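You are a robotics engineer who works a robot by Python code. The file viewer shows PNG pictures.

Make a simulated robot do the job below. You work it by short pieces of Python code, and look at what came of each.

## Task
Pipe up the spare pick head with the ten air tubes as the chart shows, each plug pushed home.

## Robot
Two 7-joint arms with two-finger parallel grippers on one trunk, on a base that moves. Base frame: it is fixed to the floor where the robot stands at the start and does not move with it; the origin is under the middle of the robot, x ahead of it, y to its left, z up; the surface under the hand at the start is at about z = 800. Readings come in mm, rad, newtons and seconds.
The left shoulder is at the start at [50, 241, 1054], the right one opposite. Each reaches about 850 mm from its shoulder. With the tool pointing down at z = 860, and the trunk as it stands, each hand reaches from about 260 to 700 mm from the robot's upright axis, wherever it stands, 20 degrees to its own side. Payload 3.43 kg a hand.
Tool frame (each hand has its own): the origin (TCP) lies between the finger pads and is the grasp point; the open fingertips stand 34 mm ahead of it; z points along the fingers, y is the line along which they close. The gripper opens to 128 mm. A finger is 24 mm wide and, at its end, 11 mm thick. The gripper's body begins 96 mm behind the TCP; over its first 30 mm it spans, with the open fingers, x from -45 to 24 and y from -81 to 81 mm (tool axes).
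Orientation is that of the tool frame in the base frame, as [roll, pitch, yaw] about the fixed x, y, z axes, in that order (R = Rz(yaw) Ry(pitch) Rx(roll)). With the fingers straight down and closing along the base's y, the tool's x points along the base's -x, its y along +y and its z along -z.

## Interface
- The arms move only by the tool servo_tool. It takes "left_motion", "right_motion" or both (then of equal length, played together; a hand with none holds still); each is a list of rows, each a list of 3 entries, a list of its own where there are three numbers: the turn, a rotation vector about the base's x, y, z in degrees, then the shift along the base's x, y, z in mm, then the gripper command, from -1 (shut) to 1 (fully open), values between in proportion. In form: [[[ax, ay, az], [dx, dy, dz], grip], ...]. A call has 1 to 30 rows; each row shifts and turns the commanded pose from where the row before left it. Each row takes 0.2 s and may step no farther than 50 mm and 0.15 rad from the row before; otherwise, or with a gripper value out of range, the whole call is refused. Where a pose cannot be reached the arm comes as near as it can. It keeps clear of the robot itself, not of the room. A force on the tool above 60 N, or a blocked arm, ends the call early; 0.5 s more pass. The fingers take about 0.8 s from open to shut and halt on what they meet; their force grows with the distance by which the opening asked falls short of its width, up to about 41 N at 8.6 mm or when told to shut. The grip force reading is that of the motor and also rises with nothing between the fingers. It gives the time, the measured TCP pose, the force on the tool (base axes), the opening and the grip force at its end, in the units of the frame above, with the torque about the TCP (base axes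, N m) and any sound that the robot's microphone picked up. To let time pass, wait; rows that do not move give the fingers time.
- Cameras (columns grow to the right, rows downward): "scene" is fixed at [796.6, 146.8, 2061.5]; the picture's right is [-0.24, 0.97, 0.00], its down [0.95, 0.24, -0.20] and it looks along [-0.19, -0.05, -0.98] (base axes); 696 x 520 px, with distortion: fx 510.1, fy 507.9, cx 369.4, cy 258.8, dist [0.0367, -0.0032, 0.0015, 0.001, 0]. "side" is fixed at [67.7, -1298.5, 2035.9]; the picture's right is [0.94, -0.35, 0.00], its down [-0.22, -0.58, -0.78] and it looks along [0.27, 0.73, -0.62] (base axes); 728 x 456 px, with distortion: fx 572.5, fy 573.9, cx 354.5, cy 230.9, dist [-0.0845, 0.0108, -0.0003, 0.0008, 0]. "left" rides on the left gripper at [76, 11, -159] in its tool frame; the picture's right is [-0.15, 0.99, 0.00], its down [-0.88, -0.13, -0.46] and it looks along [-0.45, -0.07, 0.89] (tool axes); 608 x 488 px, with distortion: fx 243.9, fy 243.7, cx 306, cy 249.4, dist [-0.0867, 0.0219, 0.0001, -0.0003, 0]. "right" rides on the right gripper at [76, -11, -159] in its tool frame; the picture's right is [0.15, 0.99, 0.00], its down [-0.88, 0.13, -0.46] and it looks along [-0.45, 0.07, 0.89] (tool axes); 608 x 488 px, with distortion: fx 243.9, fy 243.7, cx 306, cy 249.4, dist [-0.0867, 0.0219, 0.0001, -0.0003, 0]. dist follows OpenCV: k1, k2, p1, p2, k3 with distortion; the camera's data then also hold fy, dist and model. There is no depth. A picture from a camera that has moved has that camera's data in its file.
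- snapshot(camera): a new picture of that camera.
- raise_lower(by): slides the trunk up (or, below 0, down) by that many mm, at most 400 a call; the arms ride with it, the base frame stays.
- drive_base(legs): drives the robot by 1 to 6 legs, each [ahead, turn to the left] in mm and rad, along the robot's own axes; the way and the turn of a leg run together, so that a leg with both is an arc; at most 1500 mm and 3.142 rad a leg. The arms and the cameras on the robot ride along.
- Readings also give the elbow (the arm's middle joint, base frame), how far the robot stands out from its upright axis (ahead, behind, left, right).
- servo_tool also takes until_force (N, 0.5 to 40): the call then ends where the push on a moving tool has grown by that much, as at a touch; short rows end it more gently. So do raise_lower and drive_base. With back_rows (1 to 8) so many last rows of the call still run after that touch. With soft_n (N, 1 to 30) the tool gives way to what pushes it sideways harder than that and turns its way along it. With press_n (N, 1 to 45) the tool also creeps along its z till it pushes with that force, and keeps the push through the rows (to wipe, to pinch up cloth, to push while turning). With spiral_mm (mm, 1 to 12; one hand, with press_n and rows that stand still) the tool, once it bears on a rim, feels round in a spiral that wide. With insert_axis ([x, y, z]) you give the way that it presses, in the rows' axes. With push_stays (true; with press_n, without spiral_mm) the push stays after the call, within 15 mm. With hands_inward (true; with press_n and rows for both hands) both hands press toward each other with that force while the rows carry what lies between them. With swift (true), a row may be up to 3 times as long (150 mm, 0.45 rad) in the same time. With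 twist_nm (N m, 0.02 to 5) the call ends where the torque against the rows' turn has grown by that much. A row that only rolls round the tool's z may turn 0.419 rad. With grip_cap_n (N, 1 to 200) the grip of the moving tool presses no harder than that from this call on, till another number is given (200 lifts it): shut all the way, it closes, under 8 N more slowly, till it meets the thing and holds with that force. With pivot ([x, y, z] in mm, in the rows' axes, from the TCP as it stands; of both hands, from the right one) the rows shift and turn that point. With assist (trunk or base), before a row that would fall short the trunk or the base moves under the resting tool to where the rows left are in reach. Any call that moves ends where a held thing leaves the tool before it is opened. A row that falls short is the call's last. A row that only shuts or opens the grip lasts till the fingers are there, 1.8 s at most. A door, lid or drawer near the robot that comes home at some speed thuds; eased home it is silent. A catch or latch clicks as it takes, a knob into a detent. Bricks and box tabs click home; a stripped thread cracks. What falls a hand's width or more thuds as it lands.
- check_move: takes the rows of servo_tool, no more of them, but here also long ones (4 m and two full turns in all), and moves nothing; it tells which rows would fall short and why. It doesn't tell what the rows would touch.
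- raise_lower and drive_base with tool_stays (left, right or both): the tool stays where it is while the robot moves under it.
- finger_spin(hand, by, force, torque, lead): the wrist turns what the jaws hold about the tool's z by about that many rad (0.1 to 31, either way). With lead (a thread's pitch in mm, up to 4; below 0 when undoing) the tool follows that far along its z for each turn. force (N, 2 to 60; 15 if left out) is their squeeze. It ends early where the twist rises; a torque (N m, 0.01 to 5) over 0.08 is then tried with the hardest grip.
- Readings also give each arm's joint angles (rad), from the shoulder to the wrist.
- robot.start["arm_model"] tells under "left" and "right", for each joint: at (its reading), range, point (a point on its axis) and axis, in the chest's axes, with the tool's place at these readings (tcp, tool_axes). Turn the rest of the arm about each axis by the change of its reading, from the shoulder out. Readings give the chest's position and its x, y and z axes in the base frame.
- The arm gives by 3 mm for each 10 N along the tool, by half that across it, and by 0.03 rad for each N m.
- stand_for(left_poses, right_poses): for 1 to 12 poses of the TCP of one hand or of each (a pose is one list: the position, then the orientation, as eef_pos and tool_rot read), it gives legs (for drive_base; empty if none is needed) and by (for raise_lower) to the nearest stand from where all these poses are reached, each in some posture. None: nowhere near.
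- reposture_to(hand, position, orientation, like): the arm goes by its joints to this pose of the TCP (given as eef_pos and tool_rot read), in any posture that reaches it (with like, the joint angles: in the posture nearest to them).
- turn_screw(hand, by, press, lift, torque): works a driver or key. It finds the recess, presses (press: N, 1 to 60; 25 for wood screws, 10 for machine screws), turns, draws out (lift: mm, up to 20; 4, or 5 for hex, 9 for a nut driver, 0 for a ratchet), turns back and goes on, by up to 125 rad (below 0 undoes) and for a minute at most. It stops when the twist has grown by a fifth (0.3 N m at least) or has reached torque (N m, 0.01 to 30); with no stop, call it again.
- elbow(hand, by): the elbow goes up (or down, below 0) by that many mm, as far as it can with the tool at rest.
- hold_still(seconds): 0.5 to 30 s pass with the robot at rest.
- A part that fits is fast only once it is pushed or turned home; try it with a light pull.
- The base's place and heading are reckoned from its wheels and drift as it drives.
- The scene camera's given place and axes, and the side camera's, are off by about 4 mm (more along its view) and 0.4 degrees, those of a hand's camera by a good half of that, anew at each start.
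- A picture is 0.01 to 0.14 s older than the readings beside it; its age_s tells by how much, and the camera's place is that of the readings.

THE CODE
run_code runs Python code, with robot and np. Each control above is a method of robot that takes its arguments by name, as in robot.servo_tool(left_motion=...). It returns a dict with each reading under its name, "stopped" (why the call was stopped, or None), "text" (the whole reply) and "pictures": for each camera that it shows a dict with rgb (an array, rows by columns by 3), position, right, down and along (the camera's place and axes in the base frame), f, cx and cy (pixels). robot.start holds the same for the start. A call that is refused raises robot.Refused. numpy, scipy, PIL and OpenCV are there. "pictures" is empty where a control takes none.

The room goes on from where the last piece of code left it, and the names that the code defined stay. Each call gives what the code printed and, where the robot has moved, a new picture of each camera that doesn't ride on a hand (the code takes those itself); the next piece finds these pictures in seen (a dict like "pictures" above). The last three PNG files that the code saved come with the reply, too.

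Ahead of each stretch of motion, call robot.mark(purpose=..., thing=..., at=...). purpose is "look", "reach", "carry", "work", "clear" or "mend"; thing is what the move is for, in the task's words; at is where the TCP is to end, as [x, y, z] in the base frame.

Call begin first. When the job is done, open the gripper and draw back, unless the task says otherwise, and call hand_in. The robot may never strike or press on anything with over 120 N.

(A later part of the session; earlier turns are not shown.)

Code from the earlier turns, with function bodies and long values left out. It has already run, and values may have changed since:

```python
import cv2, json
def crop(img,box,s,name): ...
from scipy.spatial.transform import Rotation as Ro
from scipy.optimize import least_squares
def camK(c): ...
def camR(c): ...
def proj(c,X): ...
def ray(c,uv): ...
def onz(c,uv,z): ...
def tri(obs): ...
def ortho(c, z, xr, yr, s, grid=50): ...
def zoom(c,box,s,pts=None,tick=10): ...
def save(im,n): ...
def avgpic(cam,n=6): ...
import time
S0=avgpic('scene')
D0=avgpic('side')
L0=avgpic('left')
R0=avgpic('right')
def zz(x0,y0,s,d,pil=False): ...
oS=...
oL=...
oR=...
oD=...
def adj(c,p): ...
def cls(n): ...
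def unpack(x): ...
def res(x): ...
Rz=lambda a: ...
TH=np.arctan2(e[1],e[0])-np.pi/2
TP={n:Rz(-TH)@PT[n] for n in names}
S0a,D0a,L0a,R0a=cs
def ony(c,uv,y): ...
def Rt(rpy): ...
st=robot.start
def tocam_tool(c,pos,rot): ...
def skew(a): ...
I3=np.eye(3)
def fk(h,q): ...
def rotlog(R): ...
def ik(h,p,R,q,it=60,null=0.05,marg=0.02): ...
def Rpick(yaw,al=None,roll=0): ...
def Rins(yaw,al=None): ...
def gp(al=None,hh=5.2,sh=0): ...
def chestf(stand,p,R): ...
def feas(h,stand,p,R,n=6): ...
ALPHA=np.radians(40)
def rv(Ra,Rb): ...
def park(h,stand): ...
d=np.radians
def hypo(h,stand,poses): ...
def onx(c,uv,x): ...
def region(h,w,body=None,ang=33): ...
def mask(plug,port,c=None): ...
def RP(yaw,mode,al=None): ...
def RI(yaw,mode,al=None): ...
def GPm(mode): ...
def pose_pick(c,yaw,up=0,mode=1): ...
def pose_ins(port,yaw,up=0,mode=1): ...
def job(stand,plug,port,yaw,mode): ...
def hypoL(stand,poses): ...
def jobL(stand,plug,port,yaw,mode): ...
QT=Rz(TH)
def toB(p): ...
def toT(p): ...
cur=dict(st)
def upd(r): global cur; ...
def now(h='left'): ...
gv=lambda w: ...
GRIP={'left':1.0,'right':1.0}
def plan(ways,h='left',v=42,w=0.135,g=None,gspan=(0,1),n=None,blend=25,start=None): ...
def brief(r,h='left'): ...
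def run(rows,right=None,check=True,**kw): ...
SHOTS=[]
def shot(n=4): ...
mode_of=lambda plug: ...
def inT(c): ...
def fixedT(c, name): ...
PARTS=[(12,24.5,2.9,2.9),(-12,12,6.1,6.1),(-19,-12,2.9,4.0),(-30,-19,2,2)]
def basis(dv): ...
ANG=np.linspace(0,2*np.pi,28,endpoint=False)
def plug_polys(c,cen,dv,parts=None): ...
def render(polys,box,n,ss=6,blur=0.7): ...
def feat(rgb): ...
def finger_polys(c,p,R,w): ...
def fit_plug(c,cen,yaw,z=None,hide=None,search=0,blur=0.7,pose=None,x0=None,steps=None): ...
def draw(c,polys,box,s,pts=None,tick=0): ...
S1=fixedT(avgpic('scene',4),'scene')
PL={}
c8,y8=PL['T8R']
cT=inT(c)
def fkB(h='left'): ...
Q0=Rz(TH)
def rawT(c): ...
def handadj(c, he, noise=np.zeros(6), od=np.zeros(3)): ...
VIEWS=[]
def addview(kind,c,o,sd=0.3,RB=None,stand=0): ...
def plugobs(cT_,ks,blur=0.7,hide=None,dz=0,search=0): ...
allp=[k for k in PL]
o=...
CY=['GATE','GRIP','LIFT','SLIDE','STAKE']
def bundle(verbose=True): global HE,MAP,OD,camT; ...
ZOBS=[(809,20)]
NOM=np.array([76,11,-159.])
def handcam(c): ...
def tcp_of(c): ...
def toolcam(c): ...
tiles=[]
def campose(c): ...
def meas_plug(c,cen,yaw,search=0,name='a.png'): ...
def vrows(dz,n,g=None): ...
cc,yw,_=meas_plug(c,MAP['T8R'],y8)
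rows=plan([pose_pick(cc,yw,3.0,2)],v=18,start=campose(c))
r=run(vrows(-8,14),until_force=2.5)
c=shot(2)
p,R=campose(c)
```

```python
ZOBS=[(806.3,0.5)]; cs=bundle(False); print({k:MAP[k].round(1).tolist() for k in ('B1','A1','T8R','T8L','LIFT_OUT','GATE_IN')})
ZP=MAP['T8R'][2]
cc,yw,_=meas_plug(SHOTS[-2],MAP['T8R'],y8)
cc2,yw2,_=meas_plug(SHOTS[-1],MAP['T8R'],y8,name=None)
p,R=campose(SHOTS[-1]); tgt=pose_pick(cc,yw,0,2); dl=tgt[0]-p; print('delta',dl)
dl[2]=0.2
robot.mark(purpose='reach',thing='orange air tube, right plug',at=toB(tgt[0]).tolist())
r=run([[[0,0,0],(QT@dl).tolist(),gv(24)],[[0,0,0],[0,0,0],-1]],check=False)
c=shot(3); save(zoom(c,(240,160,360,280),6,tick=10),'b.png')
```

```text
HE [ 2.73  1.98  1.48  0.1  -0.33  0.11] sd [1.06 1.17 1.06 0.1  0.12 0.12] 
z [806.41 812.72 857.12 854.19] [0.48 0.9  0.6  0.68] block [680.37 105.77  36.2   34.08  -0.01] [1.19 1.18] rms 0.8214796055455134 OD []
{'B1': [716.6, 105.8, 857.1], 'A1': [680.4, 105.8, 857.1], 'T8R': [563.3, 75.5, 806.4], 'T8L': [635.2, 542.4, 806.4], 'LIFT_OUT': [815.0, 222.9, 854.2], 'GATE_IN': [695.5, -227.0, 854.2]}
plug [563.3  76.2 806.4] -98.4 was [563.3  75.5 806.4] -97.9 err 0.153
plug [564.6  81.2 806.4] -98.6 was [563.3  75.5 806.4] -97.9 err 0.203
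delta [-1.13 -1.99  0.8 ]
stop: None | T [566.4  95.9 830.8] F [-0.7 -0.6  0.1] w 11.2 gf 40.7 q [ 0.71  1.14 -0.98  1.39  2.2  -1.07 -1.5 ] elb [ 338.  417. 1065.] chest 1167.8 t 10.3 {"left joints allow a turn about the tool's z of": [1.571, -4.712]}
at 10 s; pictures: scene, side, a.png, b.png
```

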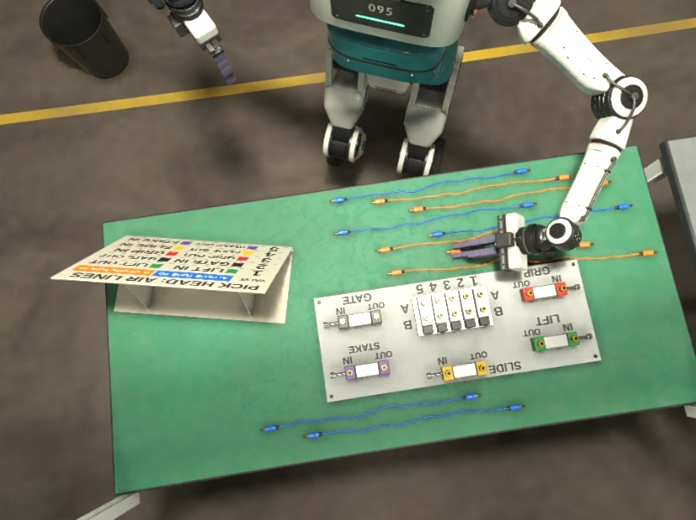

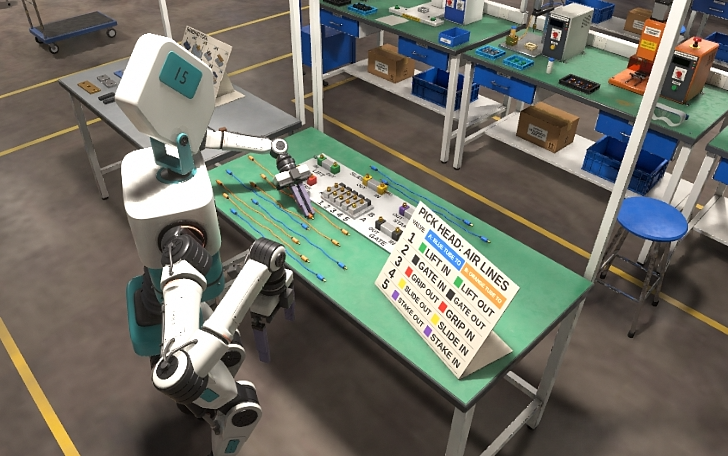

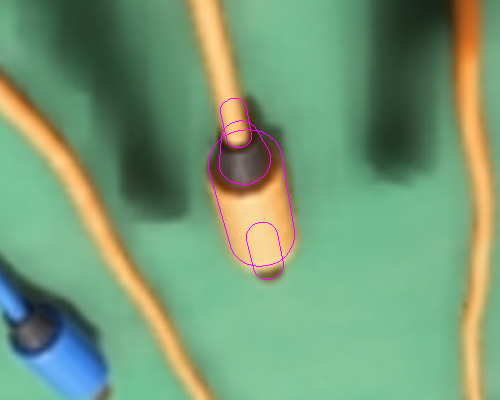

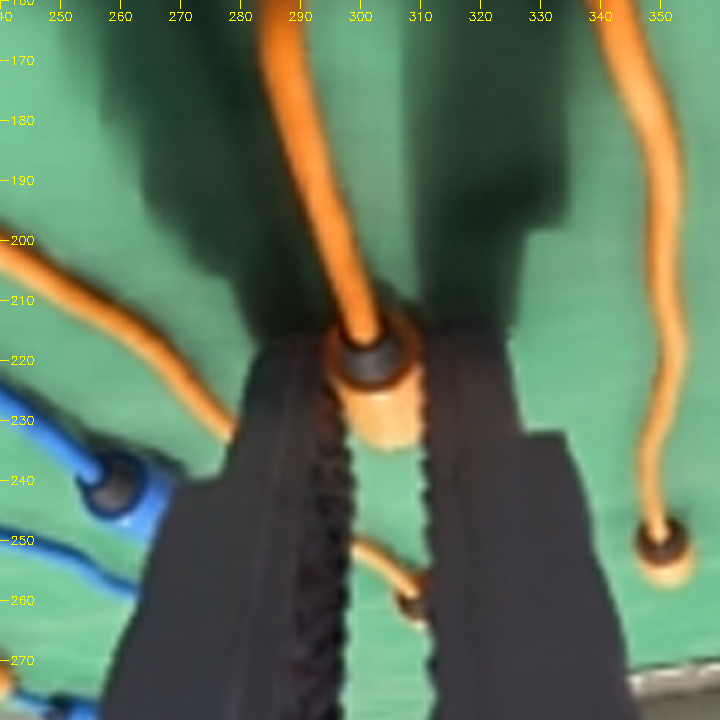

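```python
def slerp(Ra,Rb,s): return Ro.from_rotvec(rotlog(Rb@Ra.T)*s).as_matrix()@Ra
def inhand(c,cc):
    p,R=campose(c); g=R.T@(cc-p); g[1]=0; return g
def at(cen,R,g): return np.array(cen,float)-R@g,R
IH=inhand(SHOTS[-1],cc); print(IH,GPm(2))
p,R=campose(SHOTS[-1]); R1=RI(d(-5),2); port=MAP['B1']
ways=[at(cc+[5,15,55],slerp(R,R1,0.1),IH),at([650,115,925],slerp(R,R1,0.7),IH),at(port+[0,0,12+55],R1,IH),at(port+[0,0,12+30],R1,IH)]
robot.mark(purpose='carry',thing='orange air tube, plug for valve 1 B',at=toB(ways[-1][0]).tolist())
r=run(plan(ways,v=32,w=0.13,start=(p,R)))
c=shot(); hc=handcam(c); p,R=campose(c); print(p-ways[-1][0],rv(ways[-1][1],R))
save(zoom(c,(0,0,608,400),2.2,None,0),'a.png')
DV={1:np.array([np.sin(ALPHA),0,np.cos(ALPHA)]),2:np.array([-np.sin(ALPHA),0,np.cos(ALPHA)])}
u=proj(hc,port)[0]
save(draw(hc,[h for _,_,h in plug_polys(hc,p+R@IH,R@DV[2])],(230,150,380,270),8,proj(hc,[MAP[k] for k in MAP if k[0]!='T']),10),'b.png')
```

```text
[ 5.07  0.   33.32] [ 6.39  0.   33.21]
stop: None | T [691.3 105.9 922.8] F [ 0.5  1.1 -0.1] w 11.2 gf 41.1 q [ 1.18  1.04 -1.26  1.78  0.75 -1.24 -2.01] elb [ 388.  378. 1106.] chest 1164.8 t 14.4 {"left joints allow a turn about the tool's z of": [1.047, -6.283]}
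[-0.44 -1.77  1.61] [ 0.19 -0.03  0.15]
at 14 s; pictures: scene, side, a.png, b.png
```

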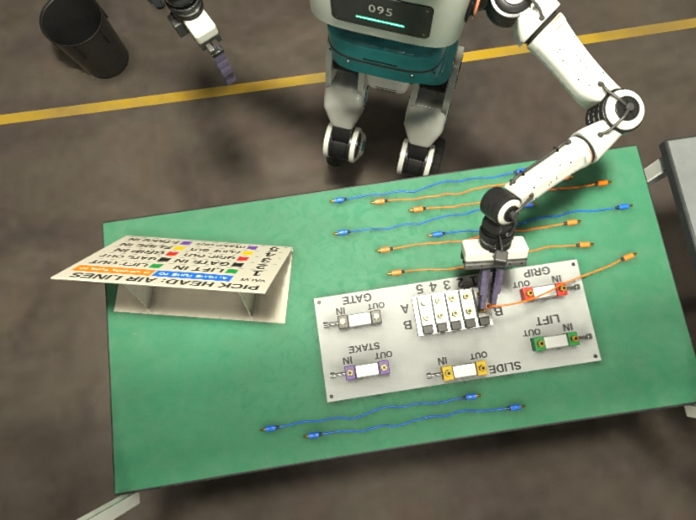

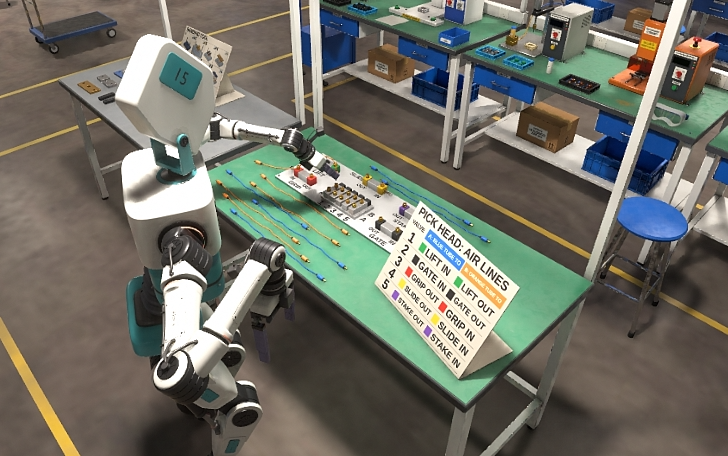

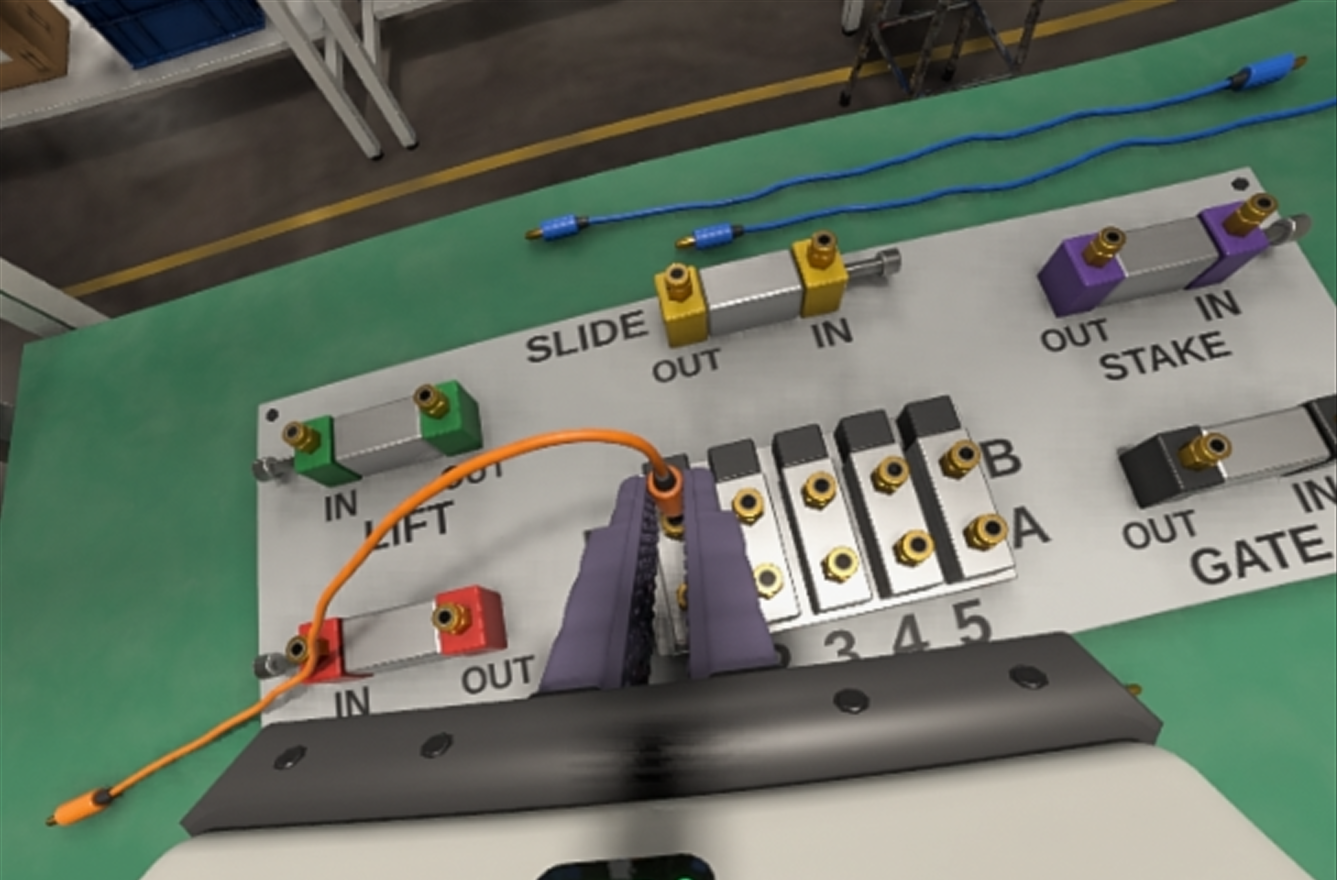

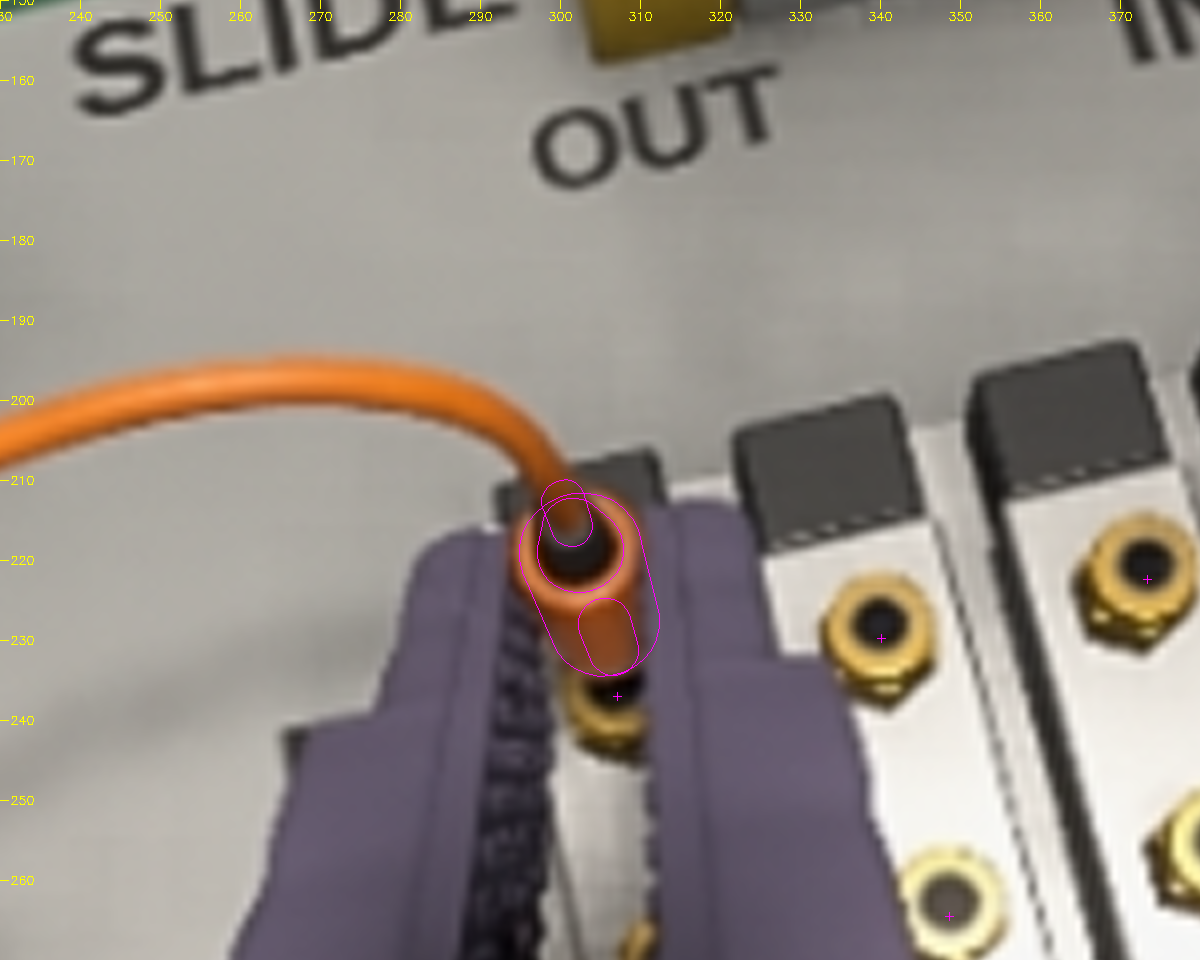

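```python
PORTS=[k for k in MAP if k[0] in 'AB' or '_' in k]
RING=np.c_[np.cos(ANG),np.sin(ANG),0*ANG]
def fit_port(hc,P_,off=(0,0),srch=4):
    u0=proj(hc,P_)[0]; o=proj(hc,P_+RING*5.9); i_=proj(hc,P_+RING*3.1); m=srch+3
    box=[int(o[:,0].min()+off[0])-m,int(o[:,1].min()+off[1])-m,int(o[:,0].max()+off[0])+m+1,int(o[:,1].max()+off[1])+m+1]
    if box[0]<0 or box[1]<0 or box[2]>608 or box[3]>330: return None
    I=hc['rgb'][box[1]:box[3],box[0]:box[2]].astype(float); Y=np.log(I[...,0]*.6+I[...,1]*.4+25); yel=(I[...,0]-I[...,2])/(I.sum(-1)+30)
    def f(s):
        A=render([(0,0,o+s),(0,1,i_+s)],box,2,blur=0.55); W=np.clip(1-A[...,0],0,1)**4; t=A[...,2]
        tm=(W*t).sum()/W.sum(); ym=(W*Y).sum()/W.sum(); cv_=(W*(t-tm)*(Y-ym)).sum(); vt=(W*(t-tm)**2).sum(); vy=(W*(Y-ym)**2).sum()
        return -cv_/np.sqrt(vt*vy+1e-9),-cv_/vt,(W*A[...,1]*yel).sum()/(W*A[...,1]).sum()
    best=max(((lambda q:q[0]*min(1,max(q[1],0)/0.3))(f(np.array([a,b])+off)),a,b) for a in np.arange(-srch,srch+.1) for b in np.arange(-srch,srch+.1)); s=np.array(best[1:])+off
    for stp in(0.5,0.25,0.12):
        s=max(((f(s+[a,b])[0],tuple(s+[a,b])) for a in(-stp,0,stp) for b in(-stp,0,stp)))[1]; s=np.array(s)
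    return u0+s,f(s)
def see_ports(c,skip=(),srch=3,thr=0.86,hc=None,verbose=True):
    hc=hc or handcam(c); p,R=campose(c); fp=finger_polys(hc,p,R,c['w']+1); o={}; info={}
    for k in PORTS:
        if k in skip: continue
        v=MAP[k]-hc['position']
        if v@hc['along']<0.45*np.linalg.norm(v) or -v[2]/np.linalg.norm(v)<0.2: continue
        u=proj(hc,MAP[k])[0]
        if any(cv2.pointPolygonTest(h,tuple(u),True)>-3 for h in fp) or u[1]>312-(u[0]-306)*0.12: continue
        q=fit_port(hc,MAP[k],srch=srch)
        if q is None: continue
        info[k]=(np.round(q[0]-u,1).tolist(),round(q[1][0],2))
        if q[1][0]>thr and q[1][1]>0.25 and q[1][2]>0.05: o[k]=q[0]
    if verbose: print(info)
    return o
t=time.time(); o=see_ports(c,skip=['B1']); print(time.time()-t,list(o))
hc=handcam(c)
o.update(plugobs(hc,['T9L','T10L','T10R'],dz=ZP-811.8))
addview('left',c,o,0.3,c['RB']); cs=bundle()
print({k:MAP[k].round(1).tolist() for k in PORTS})
```

```text
{'A2': ([0.0, -2.0], np.float64(0.96)), 'B2': ([-0.2, -1.9], np.float64(0.99)), 'A3': ([0.1, -2.0], np.float64(0.98)), 'B3': ([-0.1, -2.0], np.float64(0.99)), 'A4': ([0.2, -2.1], np.float64(0.99)), 'B4': ([0.1, -2.0], np.float64(0.99)), 'A5': ([0.4, -2.2], np.float64(0.99)), 'B5': ([0.1, -2.1], np.float64(0.98)), 'GATE_OUT': ([0.6, -2.2], np.float64(0.96)), 'GRIP_OUT': ([-0.2, -0.9], np.float64(0.97)), 'GRIP_IN': ([-0.4, -0.6], np.float64(0.95)), 'LIFT_OUT': ([0.1, -1.0], np.float64(0.96)), 'LIFT_IN': ([0.2, -1.0], np.float64(0.97)), 'SLIDE_OUT': ([-0.5, -0.9], np.float64(0.99)), 'SLIDE_IN': ([-0.8, -1.0], np.float64(0.97)), 'STAKE_OUT': ([-0.5, -1.5], np.float64(0.94)), 'STAKE_IN': ([-0.5, -1.8], np.float64(0.95))}
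0.18832778930664062 ['A2', 'B2', 'A3', 'B3', 'A4', 'B4', 'A5', 'B5', 'GATE_OUT', 'GRIP_OUT', 'GRIP_IN', 'LIFT_OUT', 'LIFT_IN', 'SLIDE_OUT', 'SLIDE_IN', 'STAKE_OUT', 'STAKE_IN']
HE [ 1.3   2.4   0.51  0.09 -0.13  0.2 ] sd [0.67 0.62 0.7  0.06 0.09 0.09] 
z [806.59 813.11 857.95 854.75] [0.47 0.87 0.51 0.54] block [681.17 105.39  36.24  34.13  -0.04] [0.62 0.62] rms 0.806258425620564 OD []
noise [[-0.    0.19 -0.04 -0.01 -0.02  0.01]
 [ 0.11 -0.07 -0.81 -0.11  0.06  0.06]
 [-0.31 -0.01 -0.1   0.02 -0.1  -0.04]]
{'A2': (-0.0, 0.1), 'B2': (0.1, 0.0), 'A3': (-0.0, 0.0), 'B3': (0.1, 0.1), 'A4': (-0.0, 0.1), 'B4': (-0.1, -0.0), 'A5': (-0.0, 0.1), 'B5': (0.0, 0.0), 'GATE_OUT': (-0.2, 0.1), 'GRIP_OUT': (-0.0, -0.0), 'GRIP_IN': (0.1, -0.1), 'LIFT_OUT': (-0.0, 0.0), 'LIFT_IN': (-0.0, 0.1), 'SLIDE_OUT': (0.0, -0.0), 'SLIDE_IN': (0.1, -0.0), 'STAKE_OUT': (0.0, -0.1), 'STAKE_IN': (0.0, 0.0), 'T9L': (0.1, -0.2), 'T10L': (-0.1, -0.2), 'T10R': (-0.1, -0.1)}
{'A1': [681.2, 105.4, 857.9], 'B1': [717.4, 105.4, 857.9], 'A2': [681.1, 71.3, 857.9], 'B2': [717.4, 71.2, 857.9], 'A3': [681.1, 37.1, 857.9], 'B3': [717.4, 37.1, 857.9], 'A4': [681.1, 3.0, 857.9], 'B4': [717.3, 3.0, 857.9], 'A5': [681.1, -31.1, 857.9], 'B5': [717.3, -31.2, 857.9], 'GATE_OUT': [696.1, -147.8, 854.8], 'GATE_IN': [696.0, -227.8, 854.8], 'GRIP_OUT': [696.1, 222.7, 854.8], 'GRIP_IN': [696.1, 302.7, 854.8], 'LIFT_OUT': [815.9, 222.4, 854.8], 'LIFT_IN': [815.9, 302.4, 854.8], 'SLIDE_OUT': [850.7, 77.5, 854.8], 'SLIDE_IN': [850.6, -2.5, 854.8], 'STAKE_OUT': [815.9, -147.5, 854.8], 'STAKE_IN': [815.9, -227.5, 854.8]}
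at 14 s; pictures: none, as the robot has not moved
```

```python
def pnp(c,o,sp=0.9,sr=0.1):
    e=inT(c); e['RT']=QT.T@c['RB']; ks=list(o); U=np.array([o[k] for k in ks]); X=[MAP[k] for k in ks]
    f=lambda x: np.r_[((proj(handadj(e,HE,x),X)-U)/0.25).ravel(),x[:3]/sp,x[3:]/sr]
    s=least_squares(f,np.zeros(6),loss='soft_l1'); hc=handadj(e,HE,s.x); p,R=campose(c)
    Rn=Ro.from_rotvec(np.radians(s.x[3:])).as_matrix()@R; pn=p+R@NOM+s.x[:3]-Rn@NOM
    print('pnp n',len(ks),'tool shift',(pn-p).round(2),'rot',s.x[3:].round(2),'rms px',np.sqrt(np.mean((proj(hc,X)-U)**2)).round(2)); return hc,pn,Rn
def fit_inhand(c,mode,g0,free_axial=False,tilt=0.0):
    ct=toolcam(c); dv=Ro.from_rotvec([0,tilt,0]).apply(DV[mode]); nv=np.array([dv[2],0,-dv[0]]); ax=dv if free_axial else nv
    fp=finger_polys(ct,np.zeros(3),I3,c['w']+3.0)
    x,(g,dv),er=fit_plug(ct,g0,0,hide=fp,blur=0.6,pose=lambda x:(g0+ax*x[0]+np.array([0,x[1],0]),dv),x0=[0,0])
    print('in hand',g.round(2),'shift',x.round(2),'err',round(er,3))
    return g,draw(ct,[h for _,_,h in plug_polys(ct,g,dv)],(275,200,335,270),7)
hc,p,R=pnp(c,{k:v for k,v in o.items() if k in PORTS})
g,im=fit_inhand(c,2,IH); save(im,'a.png')
print('tip now',p+R@(g+24.5*DV[2]),'port',MAP['B1'])
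```

```text
pnp n 17 tool shift [ 0.01  0.03 -0.04] rot [ 0.02 -0.1  -0.05] rms px 0.07
in hand [ 5.7  -0.61 33.85] shift [ 0.81 -0.61] err 0.233
tip now [717.11 104.79 876.24] port [717.42 105.36 857.95]
at 14 s; pictures: a.png
```

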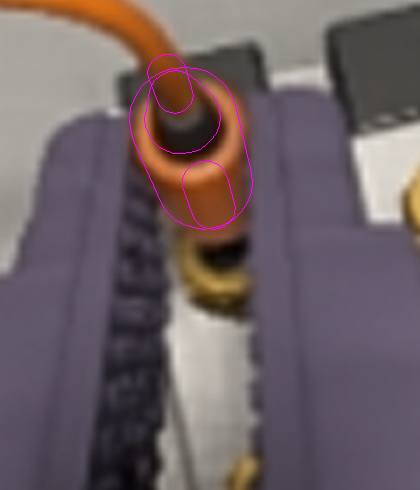

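```python
cc,yw,_=meas_plug(SHOTS[0],MAP['T8R'],y8,name=None); g0=inhand(SHOTS[2],cc); print(g0)
def showhand(c,mode,gs,s=12):
    ct=toolcam(c); u=proj(ct,gs[0])[0]; box=(int(u[0])-18,int(u[1])-22,int(u[0])+18,int(u[1])+26)
    return np.hstack([zoom(ct,box,s,tick=0)]+[draw(ct,[h for _,_,h in plug_polys(ct,g,DV[mode])],box,s) for g in gs])
save(showhand(c,2,[g0,np.array([5.07,-0.5,33.32])]),'a.png')
```

```text
plug [563.5  75.1 806.6] -98.5 was [563.8  75.  806.6] -97.9 err 0.155
[ 4.21  0.   34.07]
at 14 s; pictures: a.png
```

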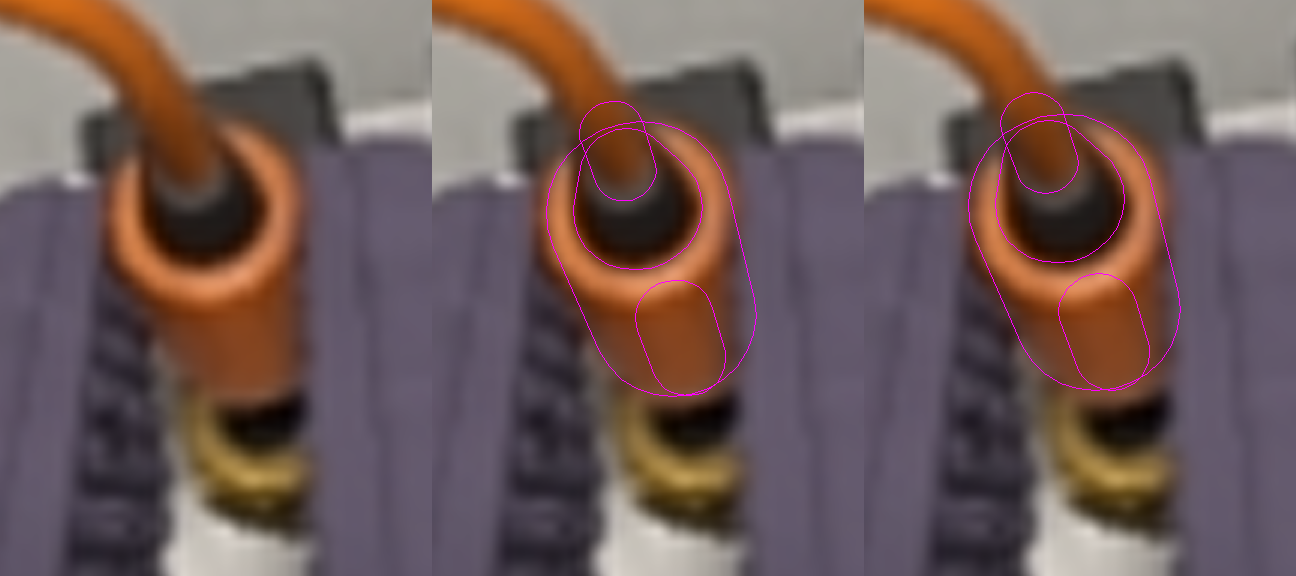

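```python
PARTS[:]=[(12,23.5,2.9,2.9),(-12,12,6.5,6.5),(-19,-12,2.9,4.4),(-26,-19,2,2)]
IH=g0; port=MAP['B1']; TIP=25.0
tgt=at(port+[0,0,TIP+2],R1,IH)
robot.mark(purpose='work',thing='orange air tube, push plug into valve 1 B',at=toB(at(port+[0,0,12],R1,IH)[0]).tolist())
r=run(plan([tgt],v=10,start=(p,R)))
def depth(): 
    p,R=now(); s=p+R@IH; return (s-port-[0,0,12]).round(1)
print(depth())
r=run(vrows(-18,12),until_force=6,check=False); print(depth(),r.get('sound'),[l for l in r['text'].split('\n') if 'torque' in l or 'sound' in l or 'heard' in l])
c=shot(2); print(campose(c)[0]+campose(c)[1]@IH-port)
save(zoom(c,(250,180,370,280),7,tick=10),'b.png')
```

```text
stop: None | T [692.4 108.3 906.2] F [-0.5 -0.6 -0.6] w 11.2 gf 40.3 q [ 1.15  1.03 -1.27  1.76  0.73 -1.2  -2.  ] elb [ 389.  375. 1100.] chest 1164.8 t 15.3 {"left joints allow a turn about the tool's z of": [1.047, -6.283]}
[ 0.   0.9 12.8]
stop: stopped in row 9 (left hand): the force on the tool changed by as much as was asked; the commanded pose now lies on the row's line, as far along as the tool got | T [694.5 106.2 898. ] F [-1.5  0.5  0.6] w 11.2 gf 41.6 q [ 1.14  1.03 -1.28  1.75  0.72 -1.19 -2.  ] elb [ 388.  378. 1096.] chest 1164.7 t 17.7 {"left joints allow a turn about the tool's z of": [1.047, -6.283], 'stopped in row 9 (left hand)': "the force on the tool changed by as much as was asked; the commanded pose now lies on the row's line, as far along as the tool got"}
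[ 2.  -1.2  4.6] None ['left_ft_torque: [0.01, 0.05, 0.01]', 'right_ft_torque: [0.0, 0.02, -0.01]']
[-0.48  0.08 17.91]
at 18 s; pictures: scene, side, b.png
```

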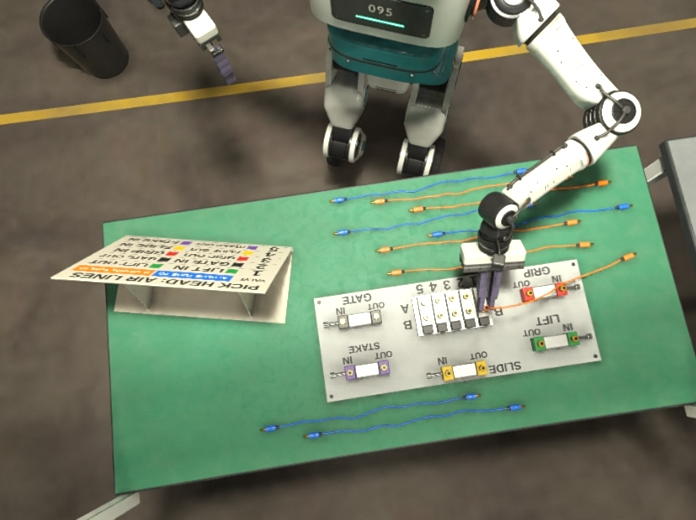

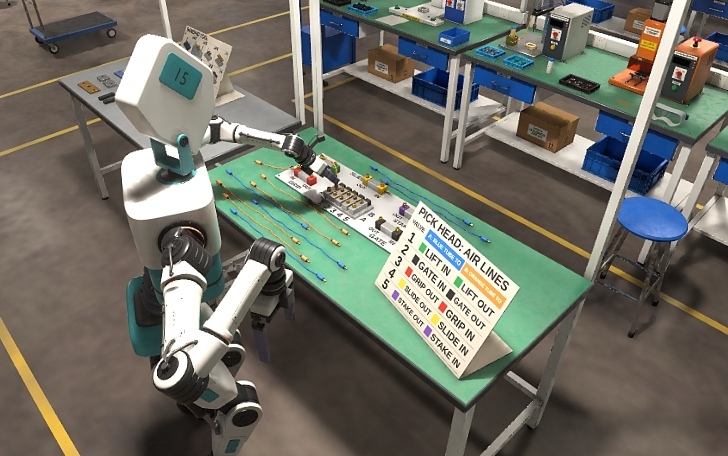

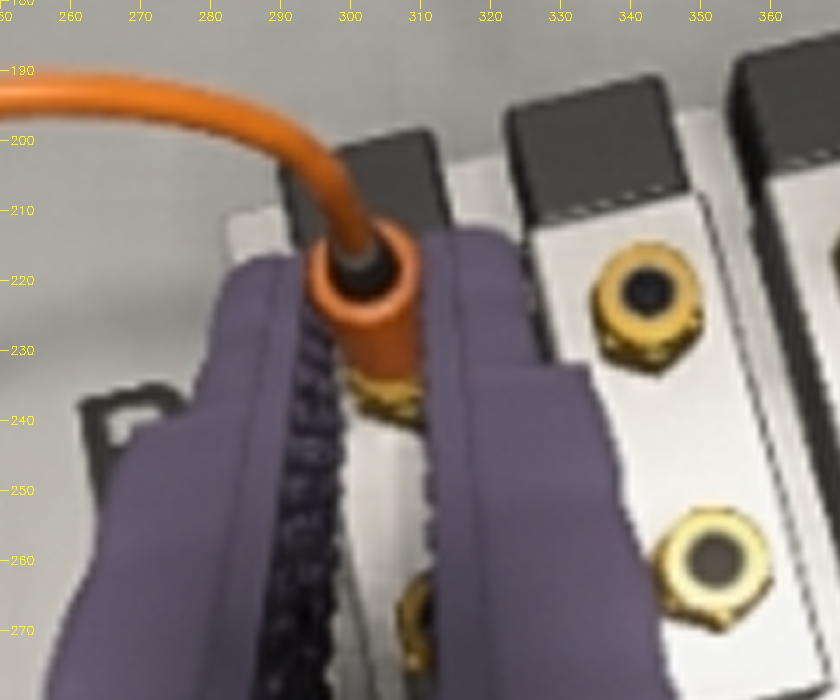

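```python
def still(n,g=None): return [[[0,0,0],[0,0,0],GRIP['left'] if g is None else g]]*n
def extra(r): return [l for l in r['text'].split('\n') if l.split(':')[0] not in st and not l.startswith(('left joints','right joints'))]
r=run(still(5),press_n=22,insert_axis=[0,0,-1],check=False); print(r['text'])
c=shot(2); print(campose(c)[0]+campose(c)[1]@IH-port)
o=see_ports(c,skip=['B1'],verbose=False); hc,p,R=pnp(c,o); print(p+R@IH-port)
save(zoom(c,(250,180,370,280),7,tick=10),'b.png')
```

```text
stop: None | T [694.  107.2 893.1] F [-7.9  4.3 17.4] w 11.2 gf 41.5 q [ 1.12  1.03 -1.28  1.75  0.67 -1.17 -1.97] elb [ 388.  375. 1092.] chest 1165.1 t 18.9 {'left_mean force': [-6.03, 0.18, 10.69], 'right_mean force': [0.01, 0.17, -0.17], "left joints allow a turn about the tool's z of": [1.222, -6.283], 'heard': 'snap'}
clock: 18.9
left_eef_pos: [598.5, 367.4, 893.1]
left_tool_rot: [-3.137, -0.717, 0.31]
left_contact_force: [-8.9, 0.9, 17.4]
left_mean force: [-6.03, 0.18, 10.69]
left_ft_torque: [0.19, -0.07, 0.1]
left_grip_width: 11.2
left_gripper_force: 41.5
left_joint angles: [1.115, 1.026, -1.283, 1.754, 0.674, -1.171, -1.969]
left_elbow: [213.1, 495.9, 1092.1]
right_eef_pos: [214.7, -378.2, 1009.0]
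right_tool_rot: [3.139, 0.002, 2.443]
right_contact_force: [0.1, -0.2, 0.5]
right_mean force: [0.01, 0.17, -0.17]
right_ft_torque: [-0.02, -0.02, 0.01]
right_grip_width: 128.1
right_gripper_force: 0.1
right_joint angles: [2.073, 1.848, -1.618, 2.505, -1.29, 1.936, -1.731]
right_elbow: [-5.8, -545.2, 1134.4]
left joints allow a turn about the tool's z of: [1.222, -6.283]
trunk travel left (down, up): [-337.0, 64.0]
robot x, y, heading: [-1.0, 0.6, -0.0]
stands out: [632.0, 280.0, 563.0, 608.0]
chest position: [-2.1, -1.0, 1165.1]
chest axes: [[1.0, 0.0002, 0.0027], [-0.0002, 1.0, 0.001], [-0.0027, -0.001, 1.0]]
heard: snap
[-0.36 -0.73 13.1 ]
pnp n 16 tool shift [ 0.36  0.62 -0.71] rot [ 0.11 -0.1  -0.05] rms px 0.08
[ 0.04 -0.09 12.43]
at 19 s; pictures: scene, side, b.png
```

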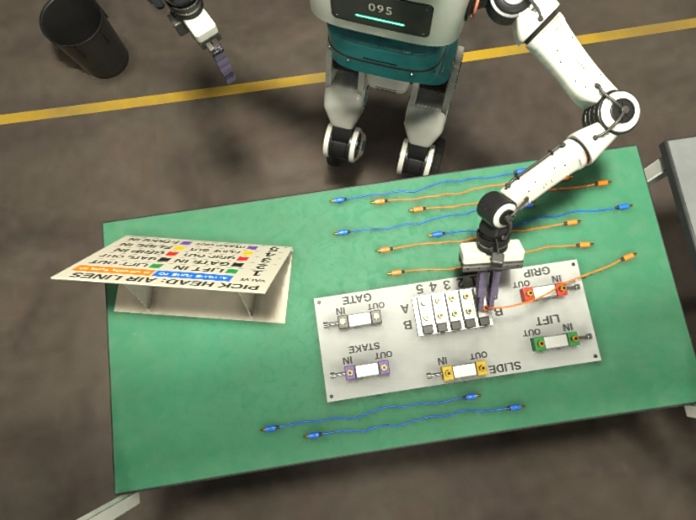

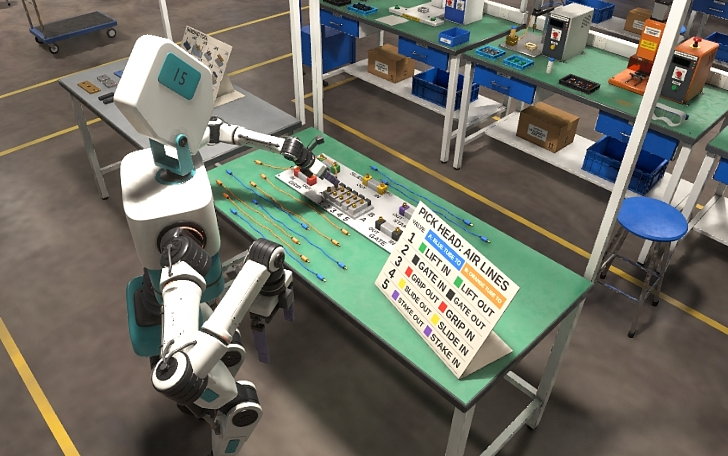

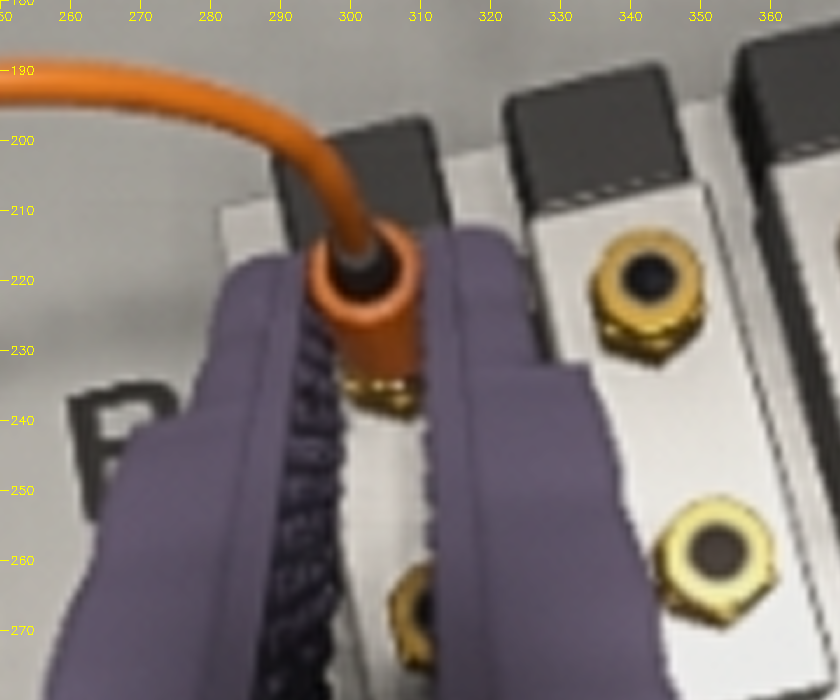

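```python
r=run(vrows(6,8),until_force=4,check=False); print(extra(r))
c=shot(2); o=see_ports(c,skip=['B1'],verbose=False); hc,p,R=pnp(c,o); print(p+R@IH-port)
S=fixedT(avgpic('scene',3),'scene')
def fixedT(c,name):
    return adj(rawT(c),camT[name])
S=fixedT(avgpic('scene',3),'scene')
cg=onz(S,(629,257),ZP)[0]; x,(cc,dv),er=fit_plug(S,cg,d(100),search=5); print(cc,np.degrees(x[2]/25),er)
save(draw(S,[h for _,_,h in plug_polys(S,cc,dv)],(460,220,660,370),6),'a.png')
save(zoom(avgpic('side',3),(240,120,380,230),8,tick=0),'b.png')
```

```text
stop: stopped in row 2 (left hand): the force on the tool changed by as much as was asked; the commanded pose now lies on the row's line, as far along as the tool got | T [694.3 107.3 893.3] F [-0.8  0.6  1.5] w 11.2 gf 40.8 q [ 1.12  1.03 -1.28  1.76  0.68 -1.18 -1.98] elb [ 385.  380. 1093.] chest 1164.8 t 19.8 {"left joints allow a turn about the tool's z of": [1.047, -6.283], 'stopped in row 2 (left hand)': "the force on the tool changed by as much as was asked; the commanded pose now lies on the row's line, as far along as the tool got"}
["stopped in row 2 (left hand): the force on the tool changed by as much as was asked; the commanded pose now lies on the row's line, as far along as the tool got"]
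pnp n 16 tool shift [ 0.29  0.1  -0.45] rot [ 0.1  -0.07  0.02] rms px 0.07
[ 0.16 -0.09 12.49]
[639.58 491.6  806.41] 104.30295950467524 0.08922056735245175
at 20 s; pictures: scene, side, a.png, b.png
```

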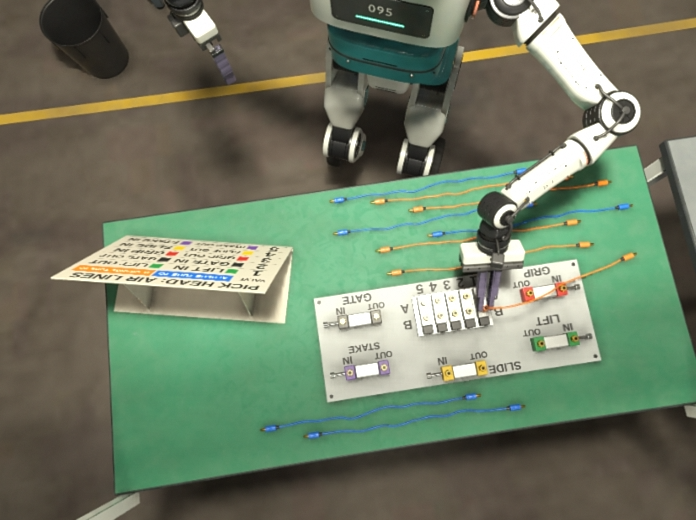

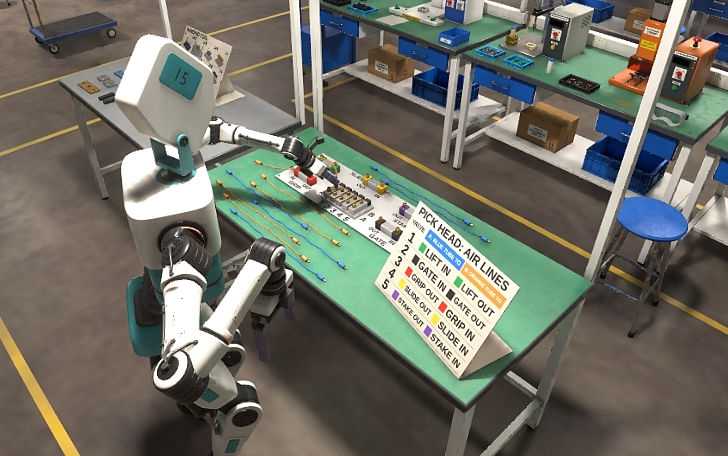

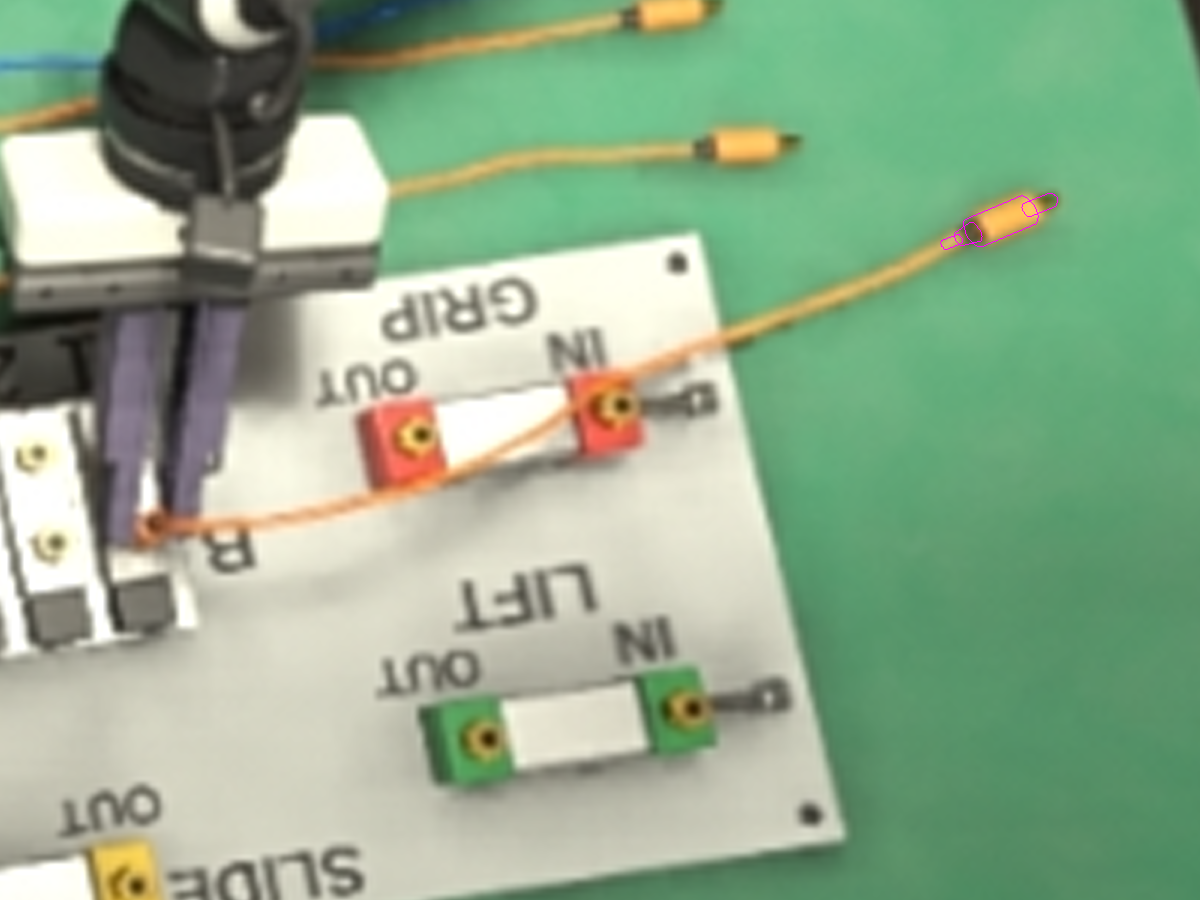

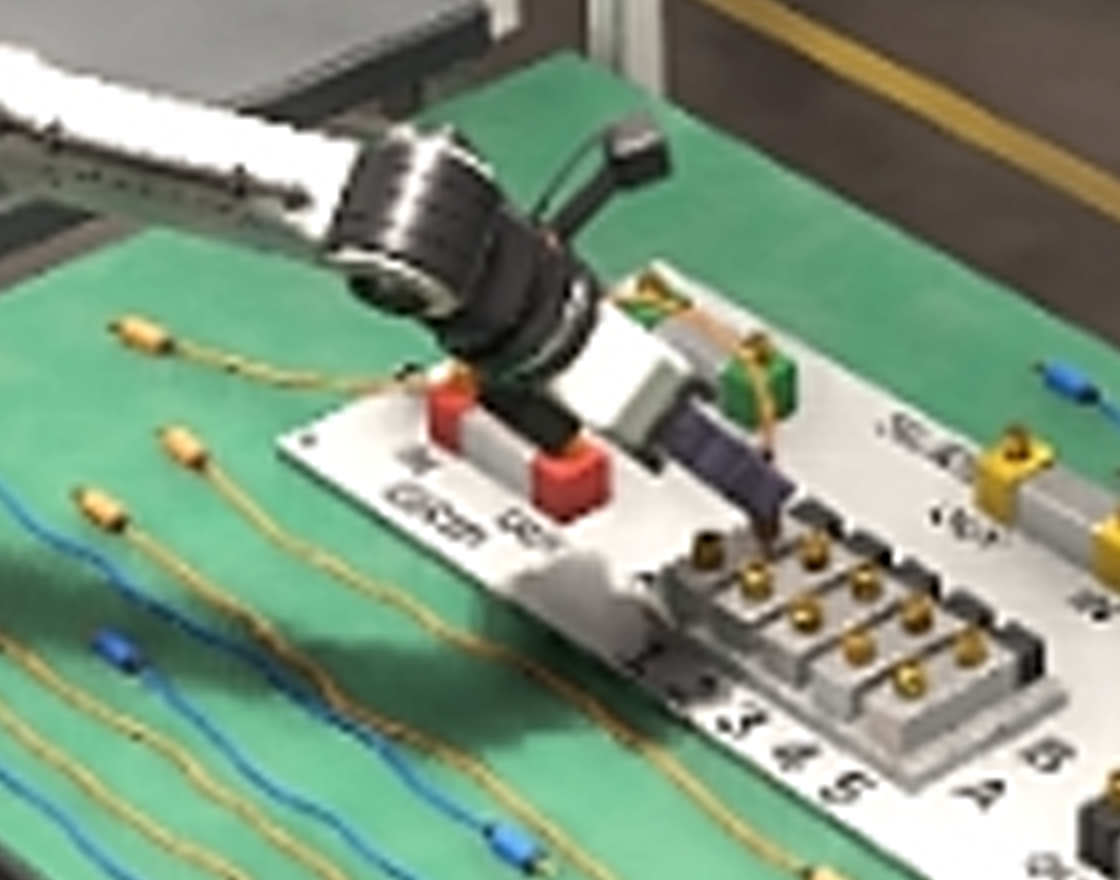

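```python
r=run(vrows(6,8),until_force=5,check=False); print(extra(r))
c=shot(2); o=see_ports(c,skip=['B1'],verbose=False); hc,p,R=pnp(c,o); s=p+R@IH-port; print(s)
assert s[2]<13.6
USED=['B1']
nxt=(cc.copy(),x[2]/25)
robot.mark(purpose='clear',thing='orange air tube, plug in valve 1 B',at=toB(p-70*R[:,2]).tolist())
r=run(still(1,gv(21)),check=False)
hov=pose_pick(nxt[0],nxt[1],40,1)
ways=[(p-70*R[:,2],R),(np.array([590,270,990.]),slerp(R,hov[1],0.6)),(hov[0]+[0,0,50],hov[1]),hov]
robot.mark(purpose='reach',thing='orange air tube, second plug',at=toB(hov[0]-[0,0,40]).tolist())
r=run(plan(ways,g=gv(28),gspan=(0.4,0.8),start=(p,R)))
c=shot(); cc,yw,im=meas_plug(c,*nxt,name='b.png')
save(zoom(c,(0,0,608,400),1.6,None,0),'a.png')
```

```text
stop: stopped in row 7 (left hand): the force on the tool changed by as much as was asked; the commanded pose now lies on the row's line, as far along as the tool got | T [693.2 105.9 894. ] F [-1.3 -0.7 -1.1] w 11.2 gf 41.1 q [ 1.13  1.03 -1.28  1.75  0.72 -1.18 -2.  ] elb [ 384.  374. 1093.] chest 1165.0 t 21.7 {"left joints allow a turn about the tool's z of": [1.047, -6.283], 'stopped in row 7 (left hand)': "the force on the tool changed by as much as was asked; the commanded pose now lies on the row's line, as far along as the tool got"}
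["stopped in row 7 (left hand): the force on the tool changed by as much as was asked; the commanded pose now lies on the row's line, as far along as the tool got"]
pnp n 16 tool shift [ 1.01 -1.06 -0.18] rot [ 0.17 -0.14 -0.06] rms px 0.08
[ 0.52 -0.   12.63]
stop: None | T [693.2 106.4 894.1] F [-0.2 -0.2 -0.7] w 20.6 gf 0.0 q [ 1.12  1.03 -1.28  1.75  0.7  -1.17 -1.99] elb [ 388.  378. 1096.] chest 1165.0 t 22.5 {'left_mean force': [-0.17, -0.52, -0.7], 'right_mean force': [-0.2, -0.04, 0.11], "left joints allow a turn about the tool's z of": [1.047, -6.283]}
stop: None | T [645.3 470.  873.9] F [-0.2 -0.   0.1] w 28.4 gf 0.0 q [ 1.35  0.94 -1.72  0.82  0.96 -1.72 -0.99] elb [ 411.  347. 1117.] chest 1163.6 t 26.7 {"left joints allow a turn about the tool's z of": [1.92, -4.014]}
plug [637.5 494.3 806.4] 102.9 was [639.6 491.6 806.4] 104.3 err 0.161
at 27 s; pictures: scene, side, b.png, a.png
```

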